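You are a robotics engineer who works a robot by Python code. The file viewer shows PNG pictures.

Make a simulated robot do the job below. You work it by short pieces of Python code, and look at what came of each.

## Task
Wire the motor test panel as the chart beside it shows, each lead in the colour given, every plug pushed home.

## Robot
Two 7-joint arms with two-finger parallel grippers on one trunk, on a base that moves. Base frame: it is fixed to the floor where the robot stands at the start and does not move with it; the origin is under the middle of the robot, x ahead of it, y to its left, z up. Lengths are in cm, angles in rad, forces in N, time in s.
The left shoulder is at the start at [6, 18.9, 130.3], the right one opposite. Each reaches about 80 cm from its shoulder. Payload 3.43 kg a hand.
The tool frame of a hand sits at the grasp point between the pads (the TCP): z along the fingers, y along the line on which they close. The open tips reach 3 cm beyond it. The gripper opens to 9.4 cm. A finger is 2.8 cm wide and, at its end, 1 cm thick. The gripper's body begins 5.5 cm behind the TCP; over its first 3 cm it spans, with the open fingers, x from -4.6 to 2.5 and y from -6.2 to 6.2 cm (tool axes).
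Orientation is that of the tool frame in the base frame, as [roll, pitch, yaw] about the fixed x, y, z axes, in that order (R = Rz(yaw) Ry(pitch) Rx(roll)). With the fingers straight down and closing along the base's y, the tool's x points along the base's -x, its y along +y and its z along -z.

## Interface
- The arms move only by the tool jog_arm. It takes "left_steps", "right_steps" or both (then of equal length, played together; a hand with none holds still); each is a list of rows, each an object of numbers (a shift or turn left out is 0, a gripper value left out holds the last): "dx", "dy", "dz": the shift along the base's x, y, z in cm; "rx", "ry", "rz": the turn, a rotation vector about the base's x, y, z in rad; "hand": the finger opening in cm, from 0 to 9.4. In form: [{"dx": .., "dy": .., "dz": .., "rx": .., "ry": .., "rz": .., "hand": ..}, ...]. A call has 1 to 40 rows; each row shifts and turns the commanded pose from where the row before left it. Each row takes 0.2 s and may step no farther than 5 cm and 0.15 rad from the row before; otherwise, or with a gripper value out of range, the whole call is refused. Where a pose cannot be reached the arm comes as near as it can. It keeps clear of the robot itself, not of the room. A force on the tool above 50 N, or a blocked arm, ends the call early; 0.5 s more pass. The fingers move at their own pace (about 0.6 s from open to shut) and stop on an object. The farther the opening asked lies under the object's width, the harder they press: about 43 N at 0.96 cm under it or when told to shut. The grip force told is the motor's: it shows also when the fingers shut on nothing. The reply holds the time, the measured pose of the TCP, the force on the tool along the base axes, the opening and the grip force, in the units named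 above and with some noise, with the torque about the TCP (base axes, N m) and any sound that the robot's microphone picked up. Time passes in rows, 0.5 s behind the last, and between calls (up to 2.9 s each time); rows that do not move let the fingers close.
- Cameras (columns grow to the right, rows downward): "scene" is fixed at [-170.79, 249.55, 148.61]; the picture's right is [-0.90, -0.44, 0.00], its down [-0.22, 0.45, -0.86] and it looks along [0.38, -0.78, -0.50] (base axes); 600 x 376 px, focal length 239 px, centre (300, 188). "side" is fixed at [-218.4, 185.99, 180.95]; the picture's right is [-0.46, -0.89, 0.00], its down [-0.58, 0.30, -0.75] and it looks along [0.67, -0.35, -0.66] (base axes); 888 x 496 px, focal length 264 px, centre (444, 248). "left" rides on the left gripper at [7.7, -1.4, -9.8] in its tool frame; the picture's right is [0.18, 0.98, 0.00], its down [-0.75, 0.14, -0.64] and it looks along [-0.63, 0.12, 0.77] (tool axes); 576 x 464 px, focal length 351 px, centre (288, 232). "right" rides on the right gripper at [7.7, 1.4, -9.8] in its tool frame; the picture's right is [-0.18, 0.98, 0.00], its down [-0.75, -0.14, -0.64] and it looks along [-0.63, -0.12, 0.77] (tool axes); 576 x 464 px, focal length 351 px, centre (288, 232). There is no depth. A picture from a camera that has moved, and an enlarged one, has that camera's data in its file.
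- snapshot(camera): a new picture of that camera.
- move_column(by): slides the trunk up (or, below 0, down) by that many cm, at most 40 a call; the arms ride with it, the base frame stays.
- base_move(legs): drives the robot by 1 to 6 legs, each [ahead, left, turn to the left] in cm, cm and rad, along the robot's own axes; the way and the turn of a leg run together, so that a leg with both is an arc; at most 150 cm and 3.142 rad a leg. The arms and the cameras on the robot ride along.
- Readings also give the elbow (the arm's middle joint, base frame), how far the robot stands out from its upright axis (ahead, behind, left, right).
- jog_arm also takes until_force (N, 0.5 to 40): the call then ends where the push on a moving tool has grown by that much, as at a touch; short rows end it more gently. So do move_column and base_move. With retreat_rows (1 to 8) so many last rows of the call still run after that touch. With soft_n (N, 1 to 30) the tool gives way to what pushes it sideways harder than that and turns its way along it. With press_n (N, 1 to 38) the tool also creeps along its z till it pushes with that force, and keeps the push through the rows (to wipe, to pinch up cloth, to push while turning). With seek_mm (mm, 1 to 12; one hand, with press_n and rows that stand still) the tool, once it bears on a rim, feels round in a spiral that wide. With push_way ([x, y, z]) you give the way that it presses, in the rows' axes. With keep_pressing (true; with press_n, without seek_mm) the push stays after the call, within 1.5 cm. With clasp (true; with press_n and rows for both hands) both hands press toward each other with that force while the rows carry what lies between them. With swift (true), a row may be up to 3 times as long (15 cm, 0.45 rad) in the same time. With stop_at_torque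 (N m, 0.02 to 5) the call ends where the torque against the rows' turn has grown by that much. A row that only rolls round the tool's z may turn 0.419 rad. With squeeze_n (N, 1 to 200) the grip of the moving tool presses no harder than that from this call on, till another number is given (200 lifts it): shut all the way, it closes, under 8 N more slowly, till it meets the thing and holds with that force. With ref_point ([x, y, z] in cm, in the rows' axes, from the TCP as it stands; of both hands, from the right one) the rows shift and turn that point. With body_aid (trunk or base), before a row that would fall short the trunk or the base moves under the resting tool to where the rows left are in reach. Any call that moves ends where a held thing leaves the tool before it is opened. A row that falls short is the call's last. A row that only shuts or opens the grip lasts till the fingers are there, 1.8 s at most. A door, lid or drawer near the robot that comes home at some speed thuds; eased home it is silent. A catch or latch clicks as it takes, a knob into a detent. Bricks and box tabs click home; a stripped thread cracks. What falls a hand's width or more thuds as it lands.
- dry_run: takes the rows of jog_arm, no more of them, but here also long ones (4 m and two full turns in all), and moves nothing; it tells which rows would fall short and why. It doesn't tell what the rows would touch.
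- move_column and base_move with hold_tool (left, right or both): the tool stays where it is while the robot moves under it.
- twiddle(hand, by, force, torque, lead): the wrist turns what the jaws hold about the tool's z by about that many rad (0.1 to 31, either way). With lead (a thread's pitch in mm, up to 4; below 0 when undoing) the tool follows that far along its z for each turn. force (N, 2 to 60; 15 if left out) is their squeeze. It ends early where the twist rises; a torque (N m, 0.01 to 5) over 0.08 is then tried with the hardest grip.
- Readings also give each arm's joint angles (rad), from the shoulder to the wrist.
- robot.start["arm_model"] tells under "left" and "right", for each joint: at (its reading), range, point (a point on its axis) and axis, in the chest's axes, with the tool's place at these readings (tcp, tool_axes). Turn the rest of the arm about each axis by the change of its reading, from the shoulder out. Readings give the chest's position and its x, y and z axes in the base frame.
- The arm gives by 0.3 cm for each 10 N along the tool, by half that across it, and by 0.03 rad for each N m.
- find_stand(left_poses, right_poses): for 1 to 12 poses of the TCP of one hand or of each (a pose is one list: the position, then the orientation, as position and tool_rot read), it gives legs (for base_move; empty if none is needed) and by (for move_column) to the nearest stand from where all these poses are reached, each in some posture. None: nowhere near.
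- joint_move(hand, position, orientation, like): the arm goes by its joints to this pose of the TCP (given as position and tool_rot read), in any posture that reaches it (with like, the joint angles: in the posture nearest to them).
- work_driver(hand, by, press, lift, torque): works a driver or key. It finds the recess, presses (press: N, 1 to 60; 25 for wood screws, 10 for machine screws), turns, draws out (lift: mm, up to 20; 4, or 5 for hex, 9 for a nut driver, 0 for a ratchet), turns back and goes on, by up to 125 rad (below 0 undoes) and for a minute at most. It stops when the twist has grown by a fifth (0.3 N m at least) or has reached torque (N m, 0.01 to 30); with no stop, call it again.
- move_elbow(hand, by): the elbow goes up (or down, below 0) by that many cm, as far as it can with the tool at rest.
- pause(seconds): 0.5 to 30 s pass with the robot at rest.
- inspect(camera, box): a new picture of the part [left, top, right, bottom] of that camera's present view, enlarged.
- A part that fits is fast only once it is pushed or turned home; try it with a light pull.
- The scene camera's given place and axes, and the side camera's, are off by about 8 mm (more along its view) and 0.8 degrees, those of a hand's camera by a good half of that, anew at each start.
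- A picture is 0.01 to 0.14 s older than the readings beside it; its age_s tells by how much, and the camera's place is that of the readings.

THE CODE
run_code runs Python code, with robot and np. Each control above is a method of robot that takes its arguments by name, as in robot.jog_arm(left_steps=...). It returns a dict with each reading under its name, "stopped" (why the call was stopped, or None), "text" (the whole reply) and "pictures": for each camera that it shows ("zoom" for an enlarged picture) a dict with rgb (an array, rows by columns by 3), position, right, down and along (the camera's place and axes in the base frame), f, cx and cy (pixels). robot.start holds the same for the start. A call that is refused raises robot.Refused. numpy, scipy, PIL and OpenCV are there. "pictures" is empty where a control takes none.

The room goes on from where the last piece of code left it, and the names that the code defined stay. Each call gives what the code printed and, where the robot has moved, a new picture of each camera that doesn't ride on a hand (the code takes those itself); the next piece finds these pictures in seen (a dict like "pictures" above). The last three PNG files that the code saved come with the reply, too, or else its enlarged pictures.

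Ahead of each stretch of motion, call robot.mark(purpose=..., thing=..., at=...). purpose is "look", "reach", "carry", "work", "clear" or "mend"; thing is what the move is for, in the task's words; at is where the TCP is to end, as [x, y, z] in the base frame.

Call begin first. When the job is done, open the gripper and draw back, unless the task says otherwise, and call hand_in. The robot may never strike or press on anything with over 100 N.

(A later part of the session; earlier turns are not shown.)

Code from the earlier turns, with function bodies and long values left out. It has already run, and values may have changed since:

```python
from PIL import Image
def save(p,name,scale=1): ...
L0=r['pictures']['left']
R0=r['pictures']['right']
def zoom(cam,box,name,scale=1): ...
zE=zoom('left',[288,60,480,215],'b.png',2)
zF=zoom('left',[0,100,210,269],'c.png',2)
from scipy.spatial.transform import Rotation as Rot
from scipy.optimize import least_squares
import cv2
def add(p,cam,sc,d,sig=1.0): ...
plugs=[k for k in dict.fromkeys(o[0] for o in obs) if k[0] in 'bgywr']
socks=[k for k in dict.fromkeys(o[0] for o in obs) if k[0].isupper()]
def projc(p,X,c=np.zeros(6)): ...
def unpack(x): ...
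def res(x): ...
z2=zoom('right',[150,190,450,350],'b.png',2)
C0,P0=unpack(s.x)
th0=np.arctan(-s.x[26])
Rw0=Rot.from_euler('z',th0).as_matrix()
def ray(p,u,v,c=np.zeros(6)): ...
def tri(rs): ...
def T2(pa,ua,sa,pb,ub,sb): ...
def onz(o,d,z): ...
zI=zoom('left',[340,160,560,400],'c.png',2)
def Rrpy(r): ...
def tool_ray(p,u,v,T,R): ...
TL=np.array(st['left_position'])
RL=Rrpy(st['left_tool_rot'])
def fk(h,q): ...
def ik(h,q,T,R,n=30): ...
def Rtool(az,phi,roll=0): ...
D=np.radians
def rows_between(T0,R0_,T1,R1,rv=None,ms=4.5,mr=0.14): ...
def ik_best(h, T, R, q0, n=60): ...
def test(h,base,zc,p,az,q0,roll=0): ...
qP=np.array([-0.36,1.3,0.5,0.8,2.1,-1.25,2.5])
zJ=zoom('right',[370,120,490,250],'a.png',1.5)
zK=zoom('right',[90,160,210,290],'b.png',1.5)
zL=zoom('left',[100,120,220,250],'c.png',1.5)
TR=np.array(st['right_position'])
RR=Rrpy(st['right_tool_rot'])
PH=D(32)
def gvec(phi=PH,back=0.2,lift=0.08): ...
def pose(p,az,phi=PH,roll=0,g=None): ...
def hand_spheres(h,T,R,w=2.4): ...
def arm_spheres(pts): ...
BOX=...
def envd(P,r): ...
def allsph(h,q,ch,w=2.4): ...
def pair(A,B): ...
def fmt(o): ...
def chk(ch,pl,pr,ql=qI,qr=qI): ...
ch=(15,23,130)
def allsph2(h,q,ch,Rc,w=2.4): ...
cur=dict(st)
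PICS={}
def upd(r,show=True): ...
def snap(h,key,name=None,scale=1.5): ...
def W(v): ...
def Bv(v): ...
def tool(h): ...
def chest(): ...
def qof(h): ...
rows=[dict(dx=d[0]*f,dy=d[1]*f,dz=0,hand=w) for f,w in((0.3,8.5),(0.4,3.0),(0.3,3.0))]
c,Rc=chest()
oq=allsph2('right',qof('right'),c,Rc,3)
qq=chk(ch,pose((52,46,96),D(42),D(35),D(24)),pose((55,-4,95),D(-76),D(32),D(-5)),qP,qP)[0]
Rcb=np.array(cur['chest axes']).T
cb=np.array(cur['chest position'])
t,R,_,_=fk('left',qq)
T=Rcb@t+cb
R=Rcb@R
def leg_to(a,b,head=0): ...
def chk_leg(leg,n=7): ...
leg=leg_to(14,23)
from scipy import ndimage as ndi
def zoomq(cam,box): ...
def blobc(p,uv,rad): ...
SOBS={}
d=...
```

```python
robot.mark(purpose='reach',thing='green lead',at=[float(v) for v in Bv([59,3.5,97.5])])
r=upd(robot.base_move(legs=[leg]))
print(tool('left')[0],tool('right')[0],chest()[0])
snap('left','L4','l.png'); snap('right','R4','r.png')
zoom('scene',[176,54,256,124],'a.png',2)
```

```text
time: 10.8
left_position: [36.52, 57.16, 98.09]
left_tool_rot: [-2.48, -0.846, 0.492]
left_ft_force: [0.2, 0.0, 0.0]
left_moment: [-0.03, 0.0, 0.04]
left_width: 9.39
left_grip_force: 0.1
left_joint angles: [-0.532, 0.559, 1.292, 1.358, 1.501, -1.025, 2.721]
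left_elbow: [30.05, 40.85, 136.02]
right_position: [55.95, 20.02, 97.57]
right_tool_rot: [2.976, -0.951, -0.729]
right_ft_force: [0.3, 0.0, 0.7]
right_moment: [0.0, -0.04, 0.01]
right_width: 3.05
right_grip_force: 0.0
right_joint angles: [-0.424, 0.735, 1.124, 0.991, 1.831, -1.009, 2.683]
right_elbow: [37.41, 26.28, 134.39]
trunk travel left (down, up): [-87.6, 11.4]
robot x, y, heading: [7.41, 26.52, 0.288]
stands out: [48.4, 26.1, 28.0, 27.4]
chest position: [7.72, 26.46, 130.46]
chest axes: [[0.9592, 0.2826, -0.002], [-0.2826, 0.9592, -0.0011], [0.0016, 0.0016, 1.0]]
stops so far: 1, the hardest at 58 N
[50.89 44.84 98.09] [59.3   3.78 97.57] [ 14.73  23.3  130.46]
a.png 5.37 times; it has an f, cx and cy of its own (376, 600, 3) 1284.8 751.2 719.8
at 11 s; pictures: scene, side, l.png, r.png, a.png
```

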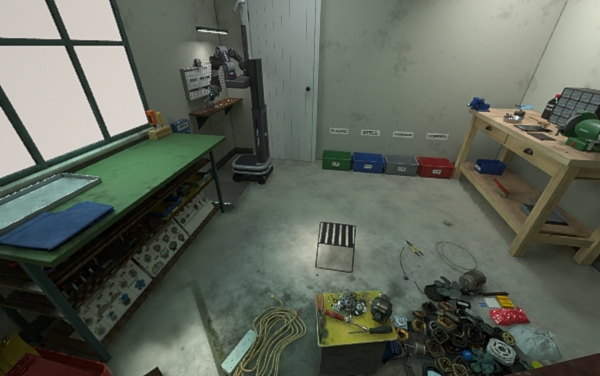

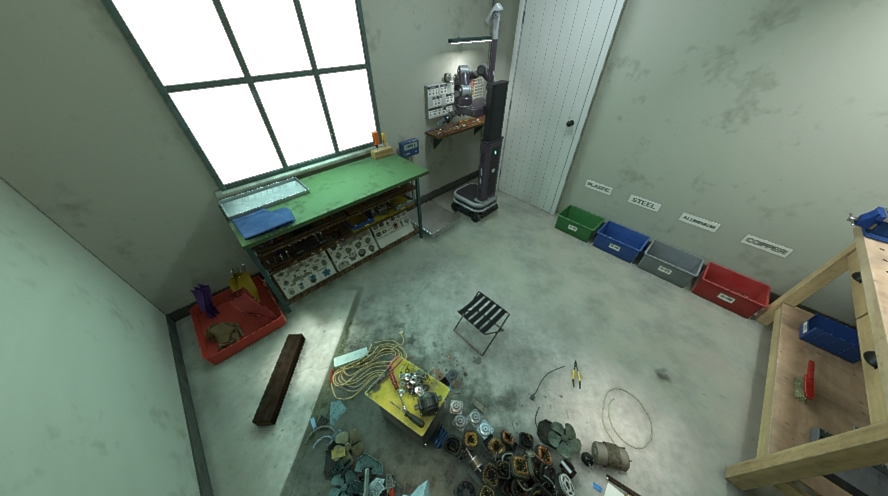

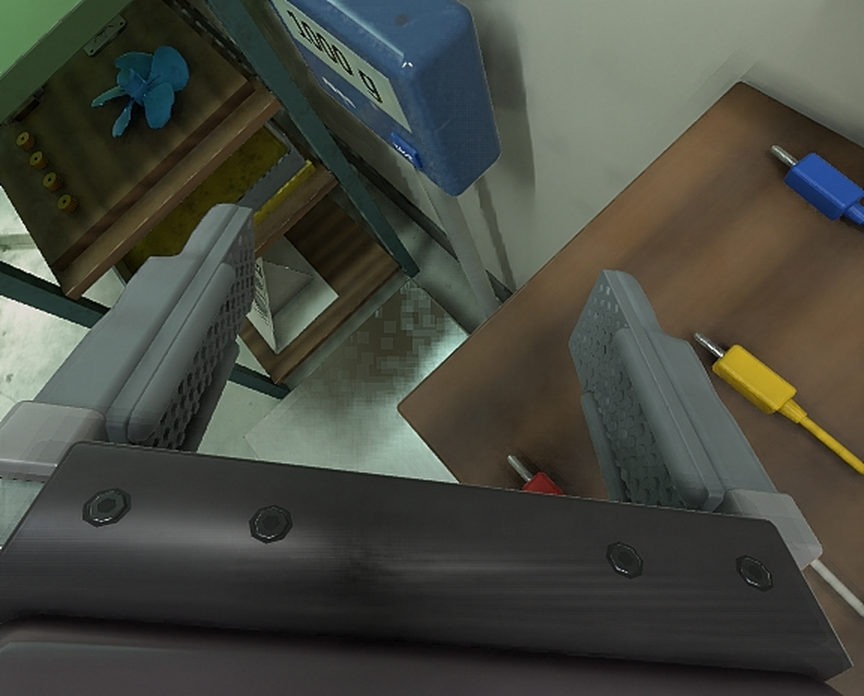

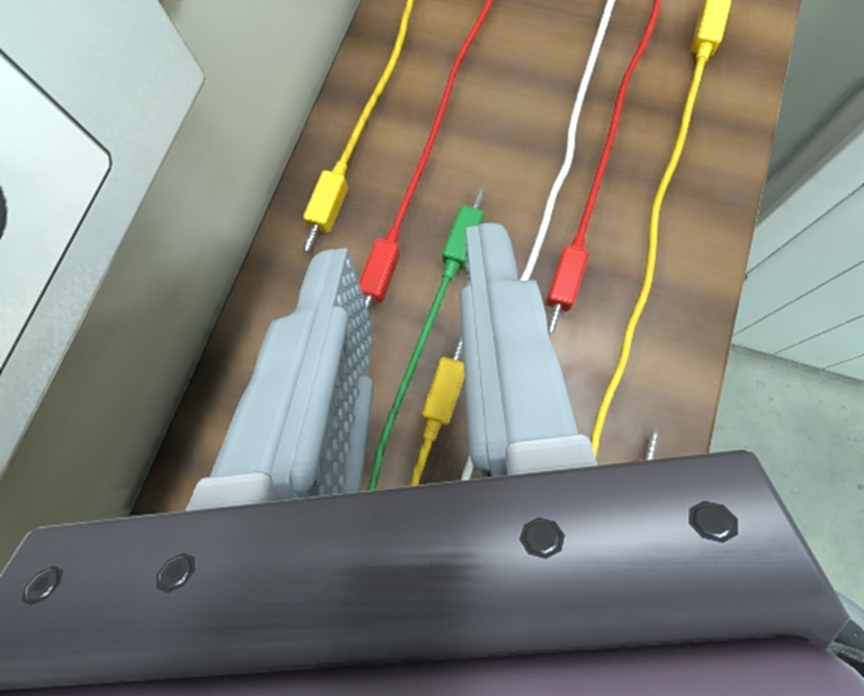

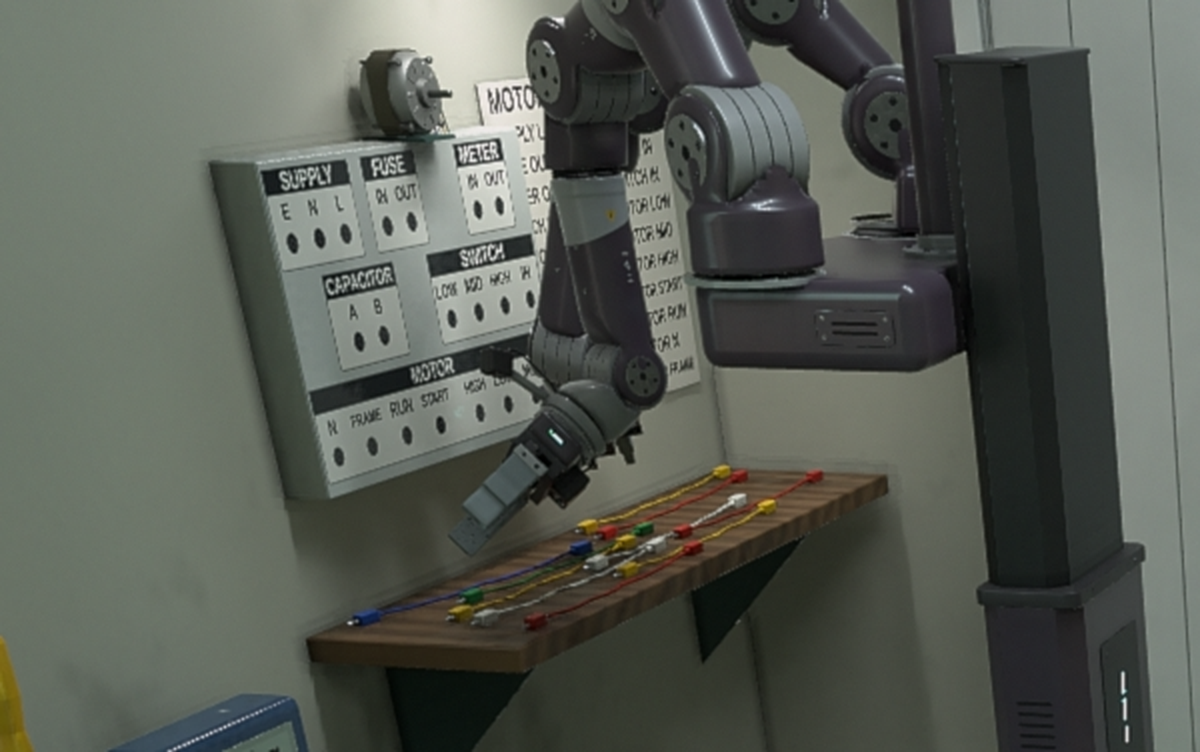

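```python
from scipy.spatial import ConvexHull
CAL={'left':np.zeros(6),'right':np.zeros(6)}
DIM=np.array([2.8,1.25,1.4,0.15]); ZS=85.8
def camw(p,c=None,dp=None):
    Rn=Rw0.T@np.array([p['right'],p['down'],p['along']]).T; on=W(p['position'])
    h=p['hand']
    if h in('side','scene'):
        c=C0[h]; return on+W(c[:3]),Rw0.T@Rot.from_rotvec(c[3:]).as_matrix()@Rw0@Rn
    if c is None: c=CAL[h]
    o=on+Rn@c[:3]; R=Rn@Rot.from_rotvec(c[3:]).as_matrix()
    if dp is not None: o=o+dp[:3]; R=Rot.from_rotvec(dp[3:]).as_matrix()@R
    return o,R
def prj(p,cm,X):
    q=(np.atleast_2d(X)-cm[0])@cm[1]; return np.c_[p['cx']+p['f']*q[:,0]/q[:,2],p['cy']+p['f']*q[:,1]/q[:,2]],q[:,2]
def rayw(p,u,v,cm=None):
    cm=cm or camw(p); d=cm[1]@np.array([(u-p['cx'])/p['f'],(v-p['cy'])/p['f'],1]); return cm[0],d/np.linalg.norm(d)
SG=np.array([[i,j,k] for i in(-1,1) for j in(-1,1) for k in(-1,1)])
def silh(p,cm,X,Rp,dim):
    uv,z=prj(p,cm,X+(SG*(dim[:3]/2-dim[3]))@Rp.T); hv=ConvexHull(uv).vertices
    return uv[hv],p['f']*dim[3]/z[hv]
def sdist(pts,poly,rad):
    A=poly; B=np.roll(poly,-1,0); E=B-A; t=np.clip(((pts[:,None]-A)*E).sum(2)/(E*E).sum(1),0,1)
    V=pts[:,None]-A-t[...,None]*E; d=np.linalg.norm(V,axis=2); k=d.argmin(1); i=np.arange(len(pts))
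    out=((V[...,0]*E[:,1]-V[...,1]*E[:,0])>0).any(1)
    return np.where(out,1,-1)*d[i,k]-(rad[k]*(1-t[i,k])+np.roll(rad,-1)[k]*t[i,k])
def score(p,col):
    if ('s'+col) not in p:
        a=ndi.gaussian_filter(p['rgb'].astype(float),(0.7,0.7,0)); R_,G_,B_=a[...,0],a[...,1],a[...,2]
        s={'r':lambda:((R_-np.maximum(G_,B_))/(R_+8)-0.28)/0.4,'y':lambda:((np.minimum(R_,G_)-B_)/(G_+8)-0.3)/0.45,'g':lambda:((G_-np.maximum(R_,B_))/(G_+8)-0.0)/0.42,
           'b':lambda:((B_-R_)/(B_+8)-0.1)/0.55,'w':lambda:np.minimum((B_/(R_+4)-0.65)/0.25,(G_-50)/50)}[col]()
        p['s'+col]=np.clip(s,0,1)
    return p['s'+col]
def edges(p,cm,X,Rp,col,win,dim=None):
    dim=DIM if dim is None else dim
    poly,rad=silh(p,cm,X,Rp,dim); S=score(p,col); ppc=p['f']/prj(p,cm,X)[1][0]; w=max(3,win*ppc); out=[]
    bt=prj(p,cm,X+np.outer([-dim[0]/2,-dim[0]/2-2.0],Rp[:,0]))[0]; pn=prj(p,cm,X+np.outer([dim[0]/2,dim[0]/2+1.4],Rp[:,0]))[0]
    def dseg(x,s): e=s[1]-s[0]; t=np.clip((x-s[0])@e/(e@e),0,1); return np.linalg.norm(x-s[0]-t*e)
    ts=np.arange(-w,w+.01,0.5)
    for i in range(len(poly)):
        A,B=poly[i],poly[(i+1)%len(poly)]; L=np.linalg.norm(B-A); n=np.array([(B-A)[1],-(B-A)[0]])/L
        m=int(max(1,L/ppc/0.12))
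        for t in (np.arange(m)+.5)/m:
            x=A+t*(B-A)+n*(rad[i]*(1-t)+rad[(i+1)%len(poly)]*t)
            if dseg(x,bt)<0.45*ppc or (col=='w' and dseg(x,pn)<0.25*ppc): continue
            P_=x+ts[:,None]*n
            if P_.min()<1 or P_[:,0].max()>S.shape[1]-1 or P_[:,1].max()>S.shape[0]-1: continue
            v=ndi.map_coordinates(S,[P_[:,1]-.5,P_[:,0]-.5],order=1)
            k=np.where((v[:-1]>=.5)&(v[1:]<.5))[0]
            if not len(k): continue
            k=k[np.abs(ts[k]).argmin()]; tt=ts[k]+0.5*(v[k]-.5)/(v[k]-v[k+1]); out.append(x+tt*n)
    return np.array(out).reshape(-1,2),ppc
def Rz(a): return Rot.from_euler('z',a).as_matrix()
def fit_shelf(p,col,x0,wins=(0.7,0.4,0.2,0.1),cm=None):
    cm=cm or camw(p); x=np.array(x0,float); z=ZS+DIM[2]/2
    for w in wins:
        pts,ppc=edges(p,cm,np.r_[x[:2],z],Rz(x[2]),col,w)
        if len(pts)<12: return None
        f=lambda y:np.r_[sdist(pts,*silh(p,cm,np.r_[y[:2],z],Rz(y[2]),DIM))/ppc,(y-x0)*0.01]
        s=least_squares(f,x,loss='cauchy',f_scale=max(0.03,w/5)); x=s.x
    e=s.fun[:-3]; return x,pts[np.abs(e)<0.1],ppc,float(np.median(np.abs(e)))
def draw(p,items,name,scale=1.5,cm=None):
    cm=cm or camw(p); im=cv2.resize(p['rgb'].astype(np.uint8),None,fx=scale,fy=scale,interpolation=cv2.INTER_CUBIC)
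    for X,Rp,pts in items:
        poly,rad=silh(p,cm,X,Rp,DIM); c_=np.vstack([poly+rad[:,None]*[np.cos(t),np.sin(t)] for t in np.linspace(0,6.28,16)])
        hp=c_[ConvexHull(c_).vertices]; cv2.polylines(im,[np.round((hp*scale-.5)*16).astype(np.int32)],True,(0,255,255),1,cv2.LINE_AA,4)
        for q in pts: cv2.circle(im,tuple(int(v) for v in q*scale),1,(255,0,255),-1)
    Image.fromarray(im).save(name)
PL={k:np.r_[W(P0[k])[:2],D(90) if k[-1]=='L' else D(-90)] for k in plugs}
for p,h in((L0,'left'),(zE,'left'),(zF,'left'),(R0,'right'),(z2,'right')): p['hand']=h
def zplug(h,X,half=2.6):
    p=robot.snapshot(camera=h)['pictures'][h]; p['hand']=h; uv,z=prj(p,camw(p),X); s=max(48,p['f']*half/z[0]); u,v=uv[0]
    u=np.clip(u,s,576-s); v=np.clip(v,s*.8,464-s*.8); return zoomq(h,[u-s,v-s*.8,u+s,v+s*.8])
PICS['L4a']=zoomq('left',[420,70,576,320]); PICS['R4a']=zoomq('right',[190,90,410,300])
VIEWS=[(zE,'L0',['rAL','wAL','yAL','gL']),(zF,'L0',['rAR','rBL','gR']),(z2,'R0',['yBR','rBL']),(PICS['L2a'],'L2',['bR','wBL','yBL','wAR','rAR']),(PICS['L2b'],'L2',['rAL','wAL']),
 (PICS['R1'],'R1',['rBR']),(PICS['R3a'],'R3',['rBR']),(PICS['L4a'],'L4',['bL','yAL']),(PICS['R4a'],'R4',['yCL','rCL','gR','rBL','yAR'])]
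EO=[]
for i,(p,st_,ks) in enumerate(VIEWS):
    it=[]
    for k in ks:
        f=fit_shelf(p,k[0],PL[k])
        if f is None: print(st_,k,'none'); continue
        print(st_,k,f[0][:2],round(np.degrees(f[0][2]),1),len(f[1]),round(f[3],3)); EO.append((p,st_,k,f[1],f[2])); it.append((np.r_[f[0][:2],ZS+DIM[2]/2],Rz(f[0][2]),f[1]))
    if i in(3,7,8): draw(p,it,'v%d.png'%i,1.8)
```

```text
L0 rAL [50.73 40.44] 90.0 35 0.003
L0 wAL [56.61 39.98] 82.2 33 0.025
L0 yAL [60.07 38.8 ] 89.3 48 0.018
L0 gL [63.14 31.38] 87.1 33 0.003
L0 rAR [50.66  4.3 ] -88.8 37 0.014
L0 rBL [56.09 -4.37] 90.1 36 0.022
L0 gR [61.14 -4.76] -91.3 36 0.015
R0 yBR [ 52.4  -20.16] -90.2 35 0.023
R0 rBL [55.96 -4.41] 102.6 29 0.044
L2 bR [62.42  6.9 ] -97.8 38 0.005
L2 wBL [56.82 13.53] 89.6 32 0.004
L2 yBL [51.79 16.55] 89.6 34 0.008
L2 wAR [55.64  3.69] -86.6 24 0.017
L2 rAR [49.72  4.65] -89.7 35 0.001
L2 rAL [49.68 40.46] 86.5 38 0.007
L2 wAL [55.44 40.56] 97.6 20 0.026
R1 rBR [ 55.14 -39.96] -91.6 37 0.021
R3 rBR [ 55.17 -39.76] -90.8 36 0.005
L4 bL [67.47 42.48] 89.0 35 0.031
L4 yAL [58.98 39.02] 89.8 36 0.005
R4 yCL [68.24 -4.12] 94.7 37 0.035
R4 rCL [64.43 -1.41] 97.0 28 0.024
R4 gR [61.1  -4.12] -92.1 31 0.005
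R4 rBL [55.92 -3.65] 86.3 43 0.036
R4 yAR [59.69  3.25] -85.4 36 0.026
at 11 s; pictures: v3.png, v7.png, v8.png
```

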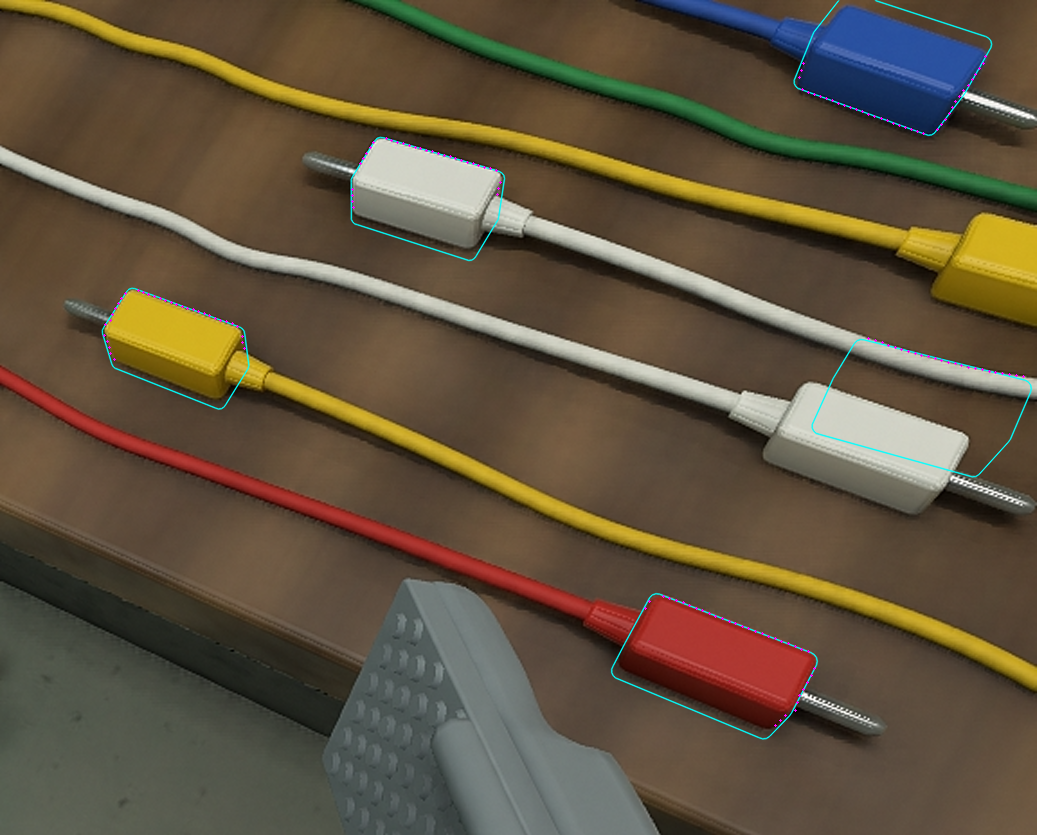

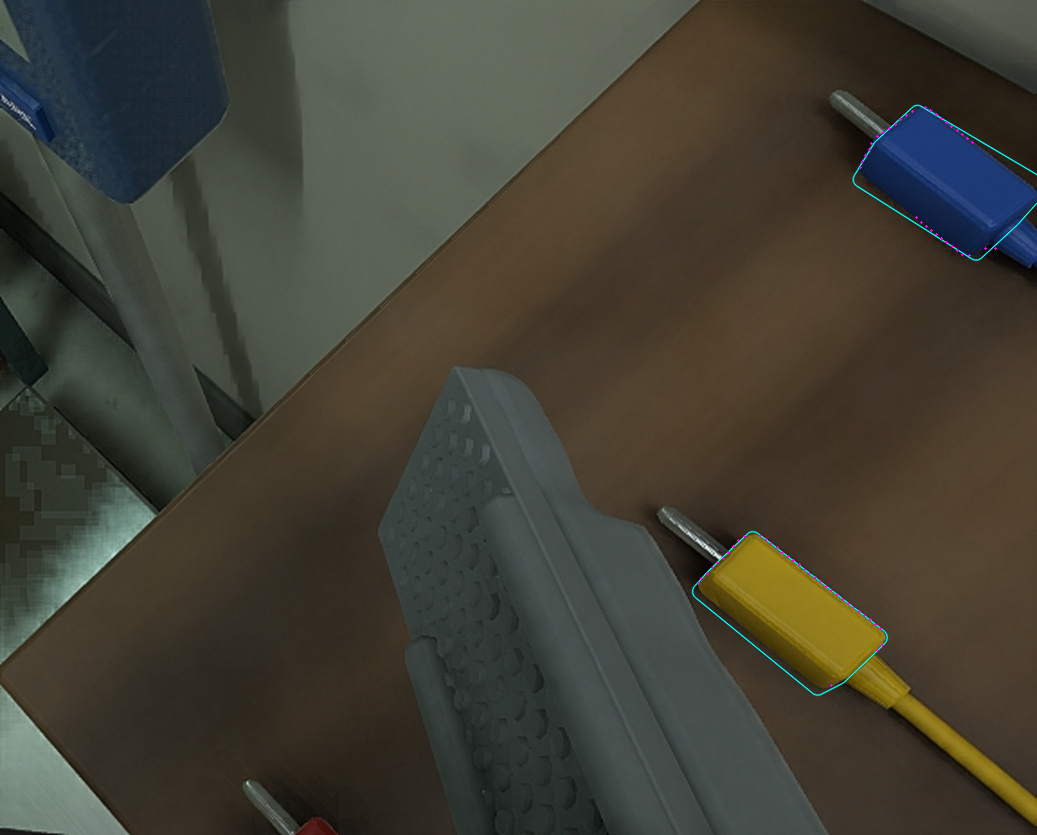

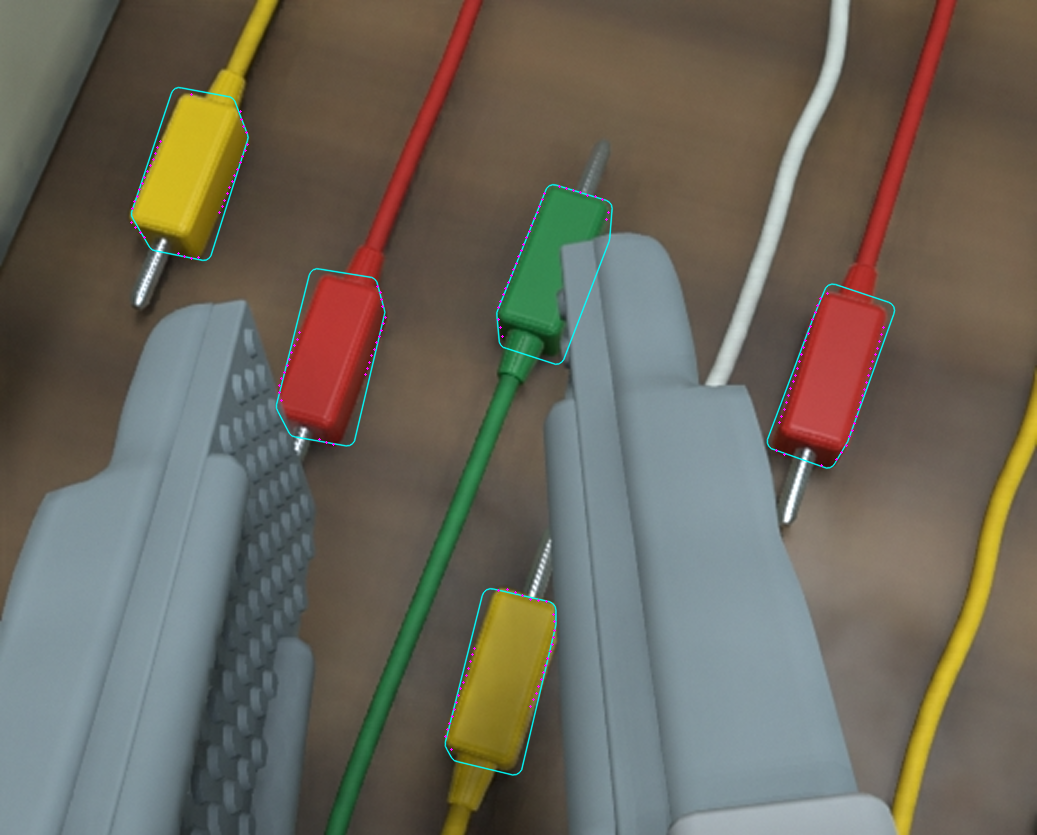

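```python
DIM=np.array([2.7,1.1,1.25,0.15])
def blob_init(p,col,X,cm=None):
    cm=cm or camw(p); uv,z=prj(p,cm,X); ppc=p['f']/z[0]; m=(score(p,col)>.5).astype(np.uint8); k=int(0.75*ppc)|1
    m=cv2.morphologyEx(m,cv2.MORPH_OPEN,cv2.getStructuringElement(cv2.MORPH_ELLIPSE,(k,k))); n,lab,stt,cen=cv2.connectedComponentsWithStats(m)
    if n<2: return None
    dd=np.linalg.norm(cen[1:]-uv[0],axis=1); i=dd.argmin()
    if dd[i]>2.0*ppc: return None
    return onz(*rayw(p,*(cen[1+i]+.5),cm),X[2])
def find_plug(p,k,x0=None,cm=None):
    x0=np.array(PL[k] if x0 is None else x0,float); X=blob_init(p,k[0],np.r_[x0[:2],ZS+DIM[2]/2],cm)
    if X is not None: x0[:2]=X[:2]
    return fit_shelf(p,k[0],x0,(0.5,0.3,0.2,0.15),cm)
TIPS=[(zI,'left',9.39,1,1,(481/2,76/2)),(zI,'left',9.39,-1,1,(391/2,268/2)),(zL,'left',9.39,1,-1,(481/1.5,101/1.5)),(zL,'left',9.39,-1,-1,(490/1.5,412/1.5)),
 (zJ,'right',9.38,1,1,(238/1.5,94/1.5)),(zJ,'right',9.38,-1,1,(236/1.5,425/1.5)),(zK,'right',9.38,1,-1,(472/1.5,96/1.5)),(zK,'right',9.38,-1,-1,(604/1.5,368/1.5))]
for t in TIPS: t[0]['hand']=t[1]
T00={'left':(W(TL),Rw0.T@RL),'right':(W(TR),Rw0.T@RR)}
def gather():
    EO=[]
    for p,st_,ks in VIEWS:
        for k in ks:
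            f=find_plug(p,k)
            if f is not None and len(f[1])>25: EO.append((p,st_,k,f[1],f[2]))
    return EO
def BA(EO,verbose=True):
    global DIM,ZS,FIN
    ks=sorted({e[2] for e in EO}); sts=sorted({e[1] for e in EO})
    def un(x): return dict(left=x[:6],right=x[6:12]),x[12:16],x[16],x[17:20],{k:x[20+3*i:23+3*i] for i,k in enumerate(ks)},{s:x[20+3*len(ks)+6*i:26+3*len(ks)+6*i] for i,s in enumerate(sts)}
    def f(x):
        C,dim,zs,fin,P,DP=un(x); r=[]
        for p,s,k,pts,ppc in EO:
            e=sdist(pts,*silh(p,camw(p,C[p['hand']],DP[s]),np.r_[P[k][:2],zs+dim[2]/2],Rz(P[k][2]),dim))/ppc/0.03
            r.append(np.sign(e)*np.sqrt(np.log1p(e*e)))
        for p,h,w,sx,sy,uv in TIPS:
            T,R=T00[h]; X=T+R@np.array([sx*fin[0],sy*(w/2+fin[1]),fin[2]]); q,z=prj(p,camw(p,C[h]),X); r.append((q[0]-uv)*z[0]/p['f']/0.03)
        for h in C: r+=[C[h][:3]/0.3,C[h][3:]/0.006]
        for s in sts: r+=[DP[s][:3]/0.06,DP[s][3:]/0.002]
        for k in ks: r.append((P[k][:2]-W(P0[k])[:2])/0.4)
        r.append([(fin[0]-1.4)/0.05,(fin[1]-0.03)/0.05,(fin[2]-2.8)/0.3])
        return np.concatenate(r)
    x0=np.r_[CAL['left'],CAL['right'],DIM,ZS,1.4,0.03,2.8,np.concatenate([PL[k] for k in ks]),np.zeros(6*len(sts))]
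    s=least_squares(f,x0,max_nfev=25,x_scale='jac'); C,DIM,ZS,FIN,P,DP=un(s.x); CAL.update(C); PL.update(P)
    sd=np.sqrt(np.diag(np.linalg.inv(s.jac.T@s.jac)))
    if verbose:
        print('rms',np.sqrt(np.mean(s.fun**2)),'dim',DIM,'zs',ZS,'+-',sd[16],'fin',FIN,sd[17:20])
        for h in C: print(h,C[h][:3],np.degrees(C[h][3:]))
        print(sd[:3],sd[6:9])
        for s_ in sts: print(s_,DP[s_][:3],np.degrees(DP[s_][3:]))
    return DP
import time; t0=time.time()
EO=gather(); print([(e[1],e[2],len(e[3])) for e in EO]); BA(EO); print(time.time()-t0)
```

```text
[('L0', 'rAL', 51), ('L0', 'wAL', 47), ('L0', 'yAL', 41), ('L0', 'gL', 48), ('L0', 'rAR', 54), ('L0', 'rBL', 52), ('L0', 'gR', 55), ('R0', 'yBR', 46), ('R0', 'rBL', 52), ('L2', 'bR', 58), ('L2', 'wBL', 50), ('L2', 'yBL', 50), ('L2', 'wAR', 53), ('L2', 'rAR', 54), ('L2', 'rAL', 46), ('L2', 'wAL', 42), ('R1', 'rBR', 54), ('R3', 'rBR', 53), ('L4', 'bL', 55), ('L4', 'yAL', 52), ('R4', 'yCL', 46), ('R4', 'rCL', 46), ('R4', 'gR', 35), ('R4', 'rBL', 46), ('R4', 'yAR', 47)]
rms 1.3016219559801228 dim [ 2.72 -0.84  1.13  0.07] zs 86.3049682526083 +- 0.10242619655177287 fin [1.39 0.07 2.76] [0.01 0.03 0.07]
left [ 0.01 -0.26 -0.36] [ 0.01  0.14 -0.21]
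right [ 0.2  -0.28 -0.11] [-0.15  0.4  -0.03]
[0.04 0.05 0.08] [0.06 0.08 0.09]
L0 [-0.05  0.03  0.04] [-0.    0.08  0.08]
L2 [ 0.14 -0.02  0.02] [-0.02 -0.03 -0.13]
L4 [ 0.01 -0.05 -0.05] [-0.08 -0.01 -0.01]
R0 [-0.01 -0.04  0.01] [-0.03 -0.01 -0.06]
R1 [ 0.01  0.01 -0.01] [ 0.02 -0.    0.02]
R3 [-0.02  0.   -0.02] [ 0.01  0.04 -0.01]
R4 [-0.03  0.01  0.01] [ 0.02  0.05 -0.06]
67.27372765541077
at 11 s; pictures: none, as the robot has not moved
```

```python
from scipy.interpolate import PchipInterpolator
DIM=np.array([2.72,1.12,1.13,0.1]); ZS=86.2; BOX['shelf']=([47.5,-47,83],[72,49,ZS]); ZT=2.85
def gvec(phi=PH,back=0.22,lift=0.1):
    c,s=np.cos(phi),np.sin(phi)
    fw=ZT*c+1.4*s+back-DIM[0]/2; up=-ZT*s-1.4*c-lift+DIM[2]/2
    return np.array([fw*s+up*c,0,fw*c-up*s])
G=gvec(); print(G)
R00=Rtool(0,0)
def state(h):
    T,R=tool(h); az,ro,ph=Rot.from_matrix(R@R00.T).as_euler('ZXY'); return np.r_[T+R@G,np.degrees([az,ph,ro])]
def spose(s): return pose(s[:3],D(s[3]),D(s[4]),D(s[5]))
def curve(h,wps):
    ts=[0]+[w[0] for w in wps]; S=[state(h)]
    for w in wps: S.append(S[-1] if w[1] is None else np.array(w[1],float))
    if ts[-1]<1: ts.append(1); S.append(S[-1])
    return PchipInterpolator(ts,np.array(S))
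def plan(left=None,right=None,lw=None,rw=None,ms=4.5,mr=0.14,nmin=2,check=True,nchk=8):
    cv={h:curve(h,w) for h,w in(('left',left),('right',right)) if w is not None}
    ease=lambda u:0.55*u+0.45*(3*u*u-2*u**3)
    for n in range(nmin,41):
        u=ease(np.linspace(0,1,n+1)); rows={}; ok=True
        for h in cv:
            P=[spose(s) for s in cv[h](u)]; rr=[]
            for i in range(n):
                d=Bv(P[i+1][0]-P[i][0]); rv=Bv(Rot.from_matrix(P[i+1][1]@P[i][1].T).as_rotvec())
                if np.linalg.norm(d)>ms or np.linalg.norm(rv)>mr: ok=False
                rr.append(dict(zip(('dx','dy','dz','rx','ry','rz'),[float(v) for v in np.r_[d,rv]])))
            w=lw if h=='left' else rw
            if w is not None: rr[min(n-1,int(w[0]*n))]['hand']=float(w[1])
            rows[h+'_steps']=rr
        if ok: break
    assert ok
    pl=dict(rows=rows,end={h:cv[h](1.0) for h in cv},n=n)
    if check:
        c,Rc=chest(); q={h:qof(h) for h in('left','right')}; worst={}; am=(99,0)
        for uu in np.linspace(0,1,nchk+1)[1:]:
            S={}
            for h in q:
                w=lw if h=='left' else rw; wd=cur[h+'_width'] if (w is None or uu<w[0]+0.15) else w[1]
                if h in cv:
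                    T,R=spose(cv[h](uu)); q[h],e=ik_best(h,Rc.T@(T-c),Rc.T@R,q[h],25)
                    if e>0.3: print('  ik short',h,round(uu,2),round(e,1),q[h])
                S[h]=allsph2(h,q[h],c,Rc,wd)
                for k,v in envd(*S[h]).items():
                    if v<worst.get((h,k),(4,))[0]: worst[(h,k)]=(round(v,1),round(float(uu),2))
            v=pair(S['left'],S['right'])
            if v<am[0]: am=(round(v,1),round(float(uu),2))
        print('n',n,'arms',am,worst,'|',{h:q[h] for h in cv}); pl['arms']=am[0]
    pl['dry']=robot.dry_run(**rows)['text']; print(pl['dry']); return pl
def brief():
    for h in('left','right'): print(h,state(h),'w',cur[h+'_width'],'F',W(cur[h+'_ft_force']).round(1),'q',qof(h))
def go(pl,purpose,thing,h=None,force=False,**kw):
    assert force or pl['dry'].startswith('every row'),pl['dry']
    h=h or list(pl['end'])[0]
    robot.mark(purpose=purpose,thing=thing,at=[float(v) for v in Bv(spose(pl['end'][h])[0])])
    r=upd(robot.jog_arm(**pl['rows'],**kw),False)
    for l in r['text'].split('\n'):
        if any(t in l for t in('stopped','sound','short','heard','click','touch','left the')): print('  >>',l)
    brief(); return r
brief(); print(PL['gR'],PL['gL'])
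ZP=ZS+DIM[2]/2
pl=plan(right=[(1,[60.4,-3.6,ZP+3.2,-82,32,0])],rw=(0,2.6),left=[(1,[54,42,95,45,34,20])],lw=(0,2.6))
```

```text
[-0.82  0.    2.9 ]
left [51.66 46.83 95.96 42.39 34.94 24.04] w 9.39 F [ 0.2 -0.1  0. ] q [-0.53  0.56  1.29  1.36  1.5  -1.02  2.72]
right [ 59.88   1.96  95.24 -65.56  35.14  -5.49] w 3.05 F [ 0.3 -0.1  0.7] q [-0.42  0.73  1.12  0.99  1.83 -1.01  2.68]
[61.18 -4.76 -2.64] [62.29 31.63  4.67]
n 3 arms (3.8, 0.12) {('right', 'panel'): (2.3, 1.0), ('right', 'shelf'): (3.5, 1.0)} | {'left': array([-0.63,  0.66,  1.24,  1.18,  1.67, -1.02,  2.65]), 'right': array([-0.29,  1.05,  1.11,  0.58,  1.94, -1.12,  2.7 ])}
every row is in reach
at 11 s; pictures: scene, side
```

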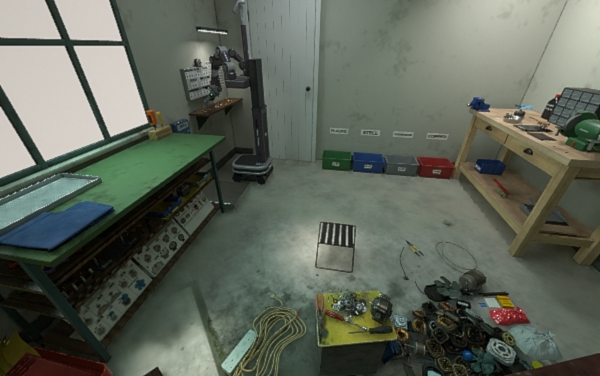

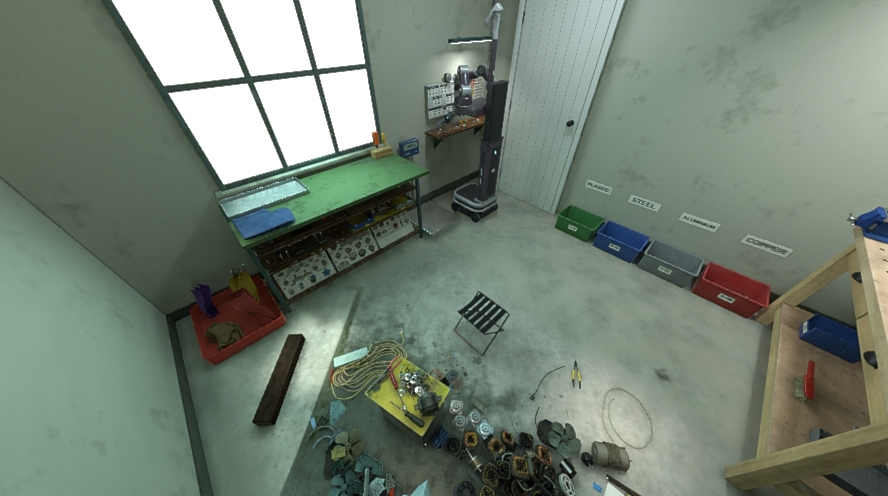

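```python
for k in PL: PL[k][2]=D(90) if k[-1]=='L' else D(-90)
pl=plan(right=[(1,[60.4,-3.6,ZP+3.2,-82,32,0])],rw=(0,2.6),left=[(1,[54,42,95,45,34,20])],lw=(0,2.6),nmin=5,check=False)
go(pl,'reach','green lead, right plug','right')
snap('right','R5','r.png'); snap('left','L5','l.png')
PICS['R5a']=zoomq('right',[120,40,440,298]); PICS['L5a']=zoomq('left',[330,30,576,330])
VIEWS+=[(PICS['R5a'],'R5',['gR','rCL','yCL','rBL']),(PICS['L5a'],'L5',['bL','yAL','wAL'])]
EO=gather(); print([(e[1],e[2],len(e[3])) for e in EO if e[1] in('R5','L5')]); BA(EO); print(PL['gR'],PL['gL'])
draw(PICS['R5a'],[(np.r_[PL[k][:2],ZS+DIM[2]/2],Rz(PL[k][2]),[]) for k in('gR','rCL','yCL','rBL')],'a.png')
```

```text
every row is in reach
left [53.91 41.94 95.09 44.74 33.96 20.21] w 2.62 F [ 0.1 -0.9  1. ] q [-0.64  0.67  1.19  1.23  1.67 -1.02  2.67]
right [ 60.59  -3.57  89.96 -82.06  32.25  -0.08] w 2.63 F [-0.6  0.4 -0.3] q [-0.29  1.07  0.98  0.74  1.92 -1.1   2.76]
[('R5', 'gR', 52), ('R5', 'yCL', 50), ('R5', 'rBL', 49), ('L5', 'bL', 56), ('L5', 'yAL', 52)]
rms 1.107414839831411 dim [2.73 1.13 1.16 0.09] zs 86.20038800659172 +- 0.08617077475627637 fin [1.4  0.09 2.82] [0.01 0.03 0.06]
left [ 0.04 -0.31 -0.39] [-0.07  0.06 -0.28]
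right [ 0.29 -0.28 -0.13] [-0.03  0.12  0.05]
[0.04 0.04 0.07] [0.05 0.07 0.08]
L0 [-0.08  0.09  0.05] [0.04 0.06 0.15]
L2 [ 0.14 -0.05  0.  ] [-0.04 -0.02 -0.15]
L4 [-0.    0.   -0.06] [0.02 0.01 0.04]
L5 [-0.01 -0.07 -0.03] [-0.09 -0.01 -0.04]
R0 [ 0.02 -0.04  0.02] [-0.01 -0.09 -0.06]
R1 [0.02 0.03 0.  ] [ 0.03 -0.04  0.04]
R3 [-0.   -0.04  0.01] [-0.07 -0.01 -0.04]
R4 [ 0.03 -0.06 -0.04] [-0.05  0.04 -0.02]
R5 [-0.16  0.02  0.03] [ 0.    0.07 -0.08]
[60.89 -4.53 -1.61] [63.08 32.05  2.71]
at 13 s; pictures: scene, side, r.png, l.png, a.png
```

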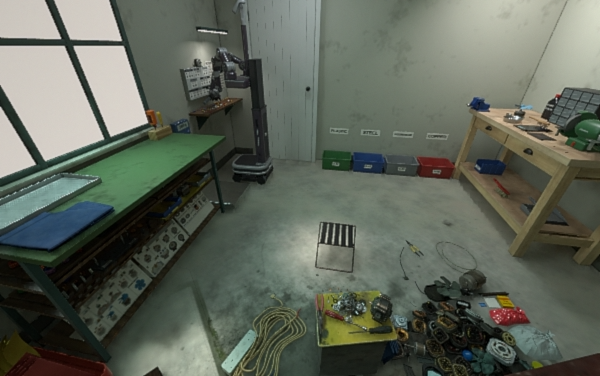

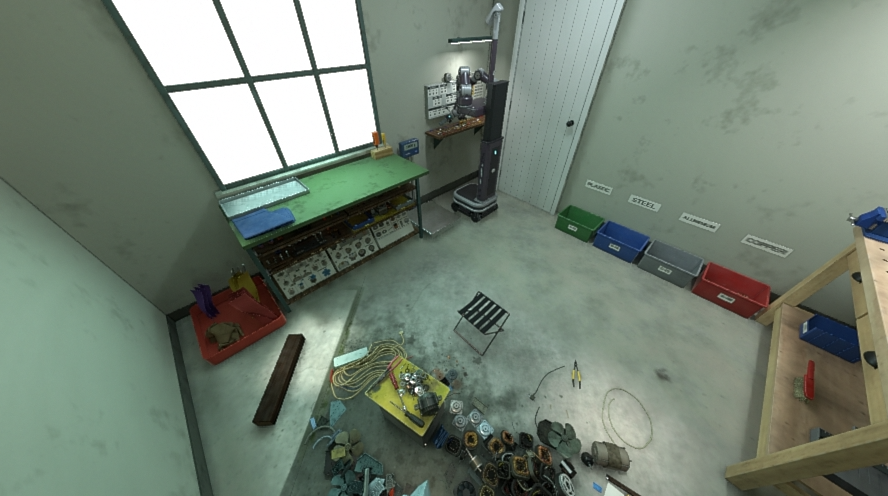

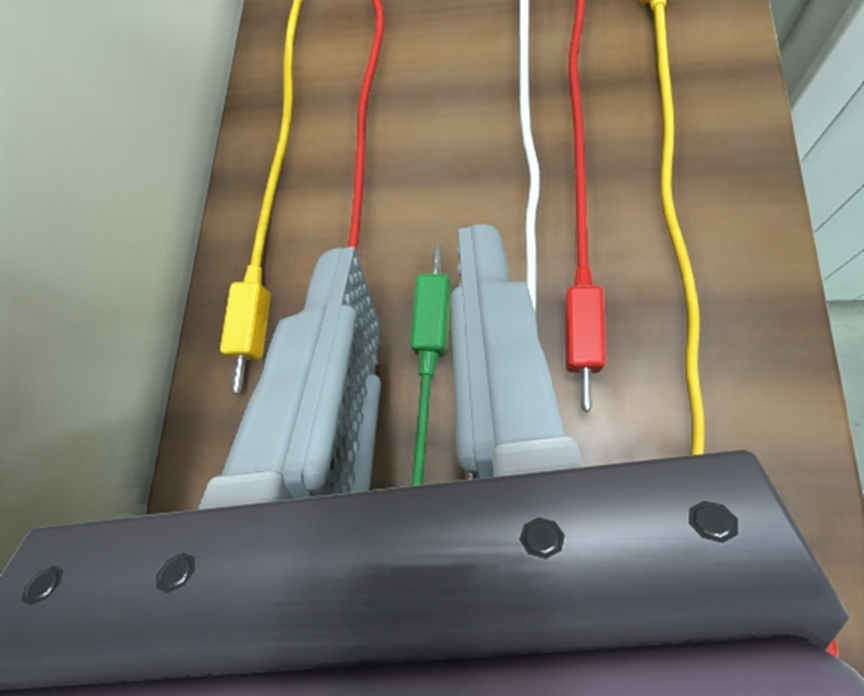

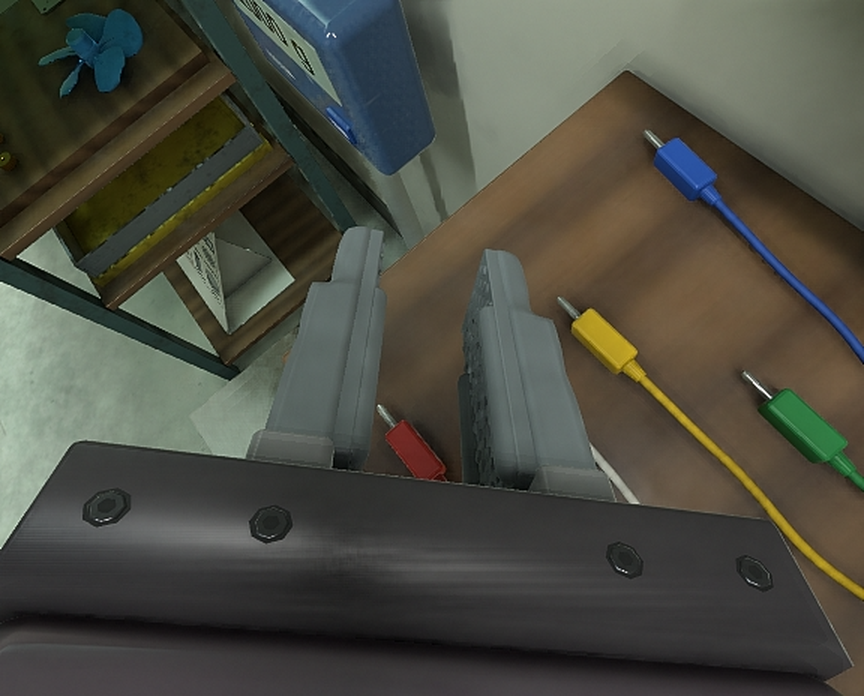

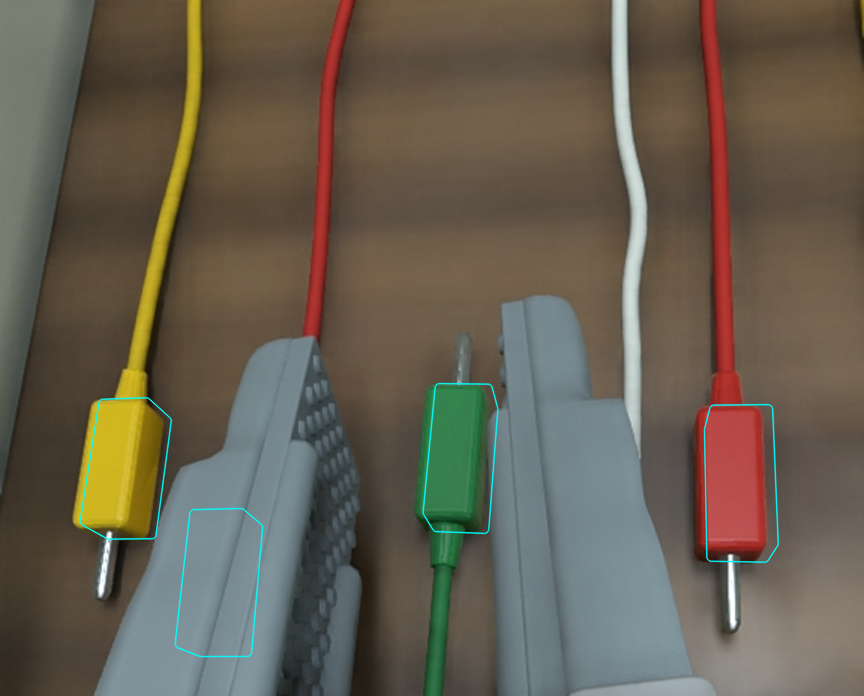

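```python
PL['gL']=np.r_[W(P0['gL'])[:2],D(90)]
a=robot.snapshot(camera='right')['pictures']['right']; print(a['position'],PICS['R5']['position'])
p=zplug('right',np.r_[PL['gR'][:2],ZP]); f=find_plug(p,'gR'); print(f[0],np.degrees(f[0][2]),len(f[1]),f[3])
x=f[0]; ZP=ZS+DIM[2]/2; G=gvec()
pl=plan(right=[(0.55,[x[0],x[1],ZP+0.9,-86,32,0]),(1,[x[0],x[1],ZP-0.45,-86,32,0])],rw=(0,2.2),nmin=9,nchk=2)
r=go(pl,'reach','green lead, right plug','right',until_force=3); print(r['text'])
zoom('right',[200,100,400,300],'a.png',1.5)
```

```text
[ 55.54  18.33 103.82] [ 55.54  18.33 103.82]
[61.07 -4.52 -1.61] -92.04553402728003 52 0.0048172338232147045
n 9 arms (4.9, 0.5) {('right', 'panel'): (2.0, 0.5), ('right', 'shelf'): (-0.2, 1.0)} | {'right': array([-0.26,  1.31,  0.87,  0.55,  1.98, -1.14,  2.69])}
every row is in reach
  >> stopped in row 9 (right hand): the force on the tool changed by as much as was asked; the commanded pose now lies on the row's line, as far along as the tool got
left [53.92 41.94 95.1  44.74 33.96 20.21] w 2.62 F [ 0.7 -0.5  0.1] q [-0.64  0.67  1.19  1.23  1.67 -1.02  2.67]
right [ 60.78  -4.52  86.64 -85.54  31.84   0.11] w 2.19 F [-0.3 -1.3  0.1] q [-0.26  1.28  0.86  0.61  1.96 -1.13  2.72]
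time: 15.5
left_position: [39.98, 53.13, 97.25]
left_tool_rot: [-2.559, -0.892, 0.587]
left_ft_force: [0.8, -0.3, 0.1]
left_moment: [-0.02, -0.02, 0.0]
left_width: 2.62
left_grip_force: 0.1
left_joint angles: [-0.635, 0.672, 1.189, 1.232, 1.669, -1.023, 2.667]
left_elbow: [30.75, 37.94, 134.76]
right_position: [58.95, 14.34, 88.85]
right_tool_rot: [-3.138, -1.015, -1.216]
right_ft_force: [0.1, -1.3, 0.1]
right_moment: [0.06, 0.07, 0.01]
right_width: 2.19
right_grip_force: 0.0
right_joint angles: [-0.26, 1.279, 0.862, 0.614, 1.962, -1.127, 2.723]
right_elbow: [41.09, 23.6, 123.5]
right joints allow a turn about the tool's z of: [0.349, -5.934]
trunk travel left (down, up): [-87.6, 11.4]
robot x, y, heading: [7.41, 26.51, 0.288]
stands out: [50.7, 26.1, 28.0, 29.4]
chest position: [7.65, 26.26, 130.44]
chest axes: [[0.9593, 0.2824, -0.0019], [-0.2824, 0.9593, 0.0003], [0.0019, 0.0002, 1.0]]
stops so far: 1, the hardest at 58 N
stopped in row 9 (right hand): the force on the tool changed by as much as was asked; the commanded pose now lies on the row's line, as far along as the tool got
a.png 2.32 times; it has an f, cx and cy of its own (464, 576, 3) 814.6 260.2 306.2
at 16 s; pictures: scene, side, a.png
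```

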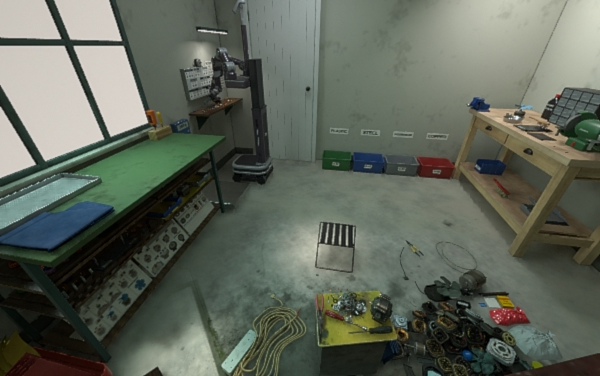

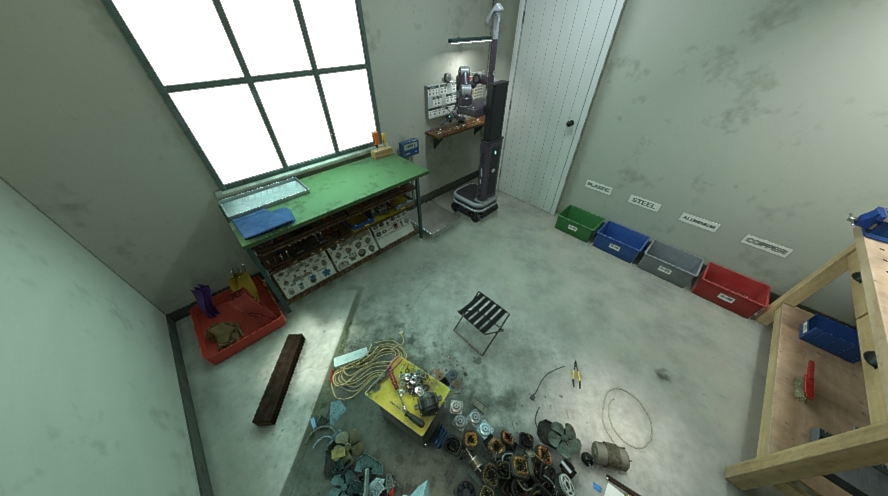

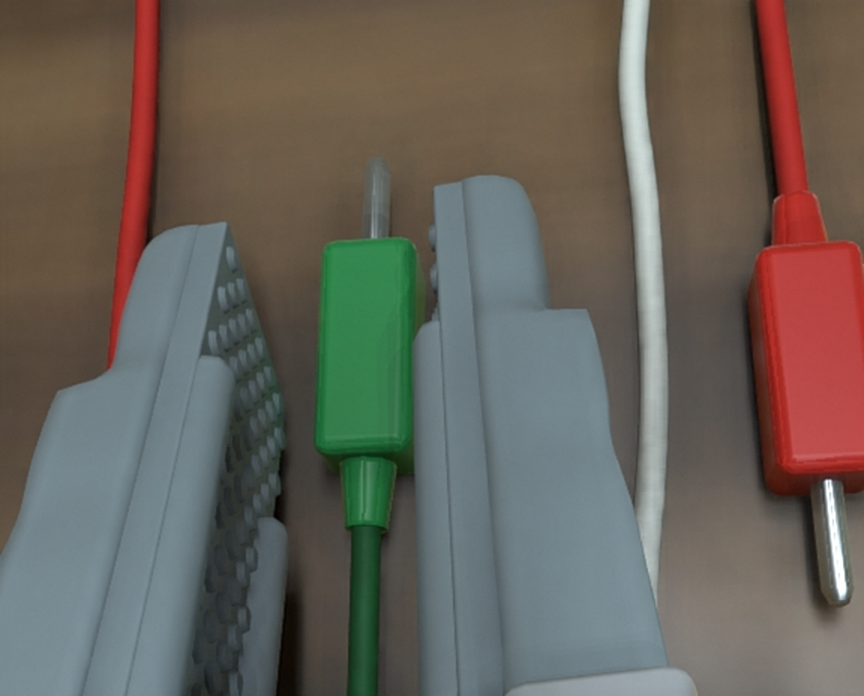

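```python
def plug_in_tool(h,col,name=None,x0=None,free_z=True):
    # pose of the held plug in the tool frame: centre, axis tilt
    p=zoomq(h,[190,100,390,261] if h=='left' else [190,100,390,261]); T,R=tool(h); o,Rc_=camw(p); cm=(R.T@(o-T),R.T@Rc_)
    R0_=Rtool(0,PH).T
    x=np.zeros(6) if x0 is None else np.array(x0,float)
    def un(y): return G+R0_@y[:3],R0_@Rot.from_rotvec(y[3:]).as_matrix()
    sg=np.array([0.5,0.3,0.1,0.03,0.04,0.15])
    for w in(0.4,0.25,0.15,0.1):
        pts,ppc=edges(p,cm,*un(x),col,w)
        if len(pts)<8: print('few edges'); break
        def f(y):
            e=sdist(pts,*silh(p,cm,*un(y),DIM))/ppc/max(0.015,w/8); return np.r_[np.sign(e)*np.sqrt(np.log1p(e*e)),y/sg]
        x=least_squares(f,x).x
    if name: draw(p,[(*un(x),pts)],name,1.5,cm)
    return x,p,cm
x,p,cm=plug_in_tool('right','g'); print('fw,left,up',x[:3],'deg',np.degrees(x[3:]))
d=Bv([0.0,0,0.07])
robot.mark(purpose='reach',thing='green lead, right plug',at=[float(v) for v in cur['right_position']])
r=upd(robot.jog_arm(right_steps=[dict(dz=0.07),dict(hand=0.0)]),False); brief(); print(cur['right_grip_force'])
x,p,cm=plug_in_tool('right','g','a.png'); print('fw,left,up',x[:3],'deg',np.degrees(x[3:]))
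```

```text
fw,left,up [ 0.09  0.28 -0.05] deg [ 3.23 -1.57 -7.89]
left [53.92 41.94 95.1  44.74 33.96 20.21] w 2.62 F [-0.2  0.2  0. ] q [-0.64  0.67  1.19  1.23  1.67 -1.02  2.67]
right [ 61.03  -4.49  86.66 -86.09  31.84   0.05] w 1.07 F [ 0.7 -0.4 -0.2] q [-0.26  1.28  0.85  0.61  1.97 -1.13  2.72]
42.7
fw,left,up [0.21 0.15 0.01] deg [-0.41 -0.52  0.62]
at 16 s; pictures: scene, side, a.png
```

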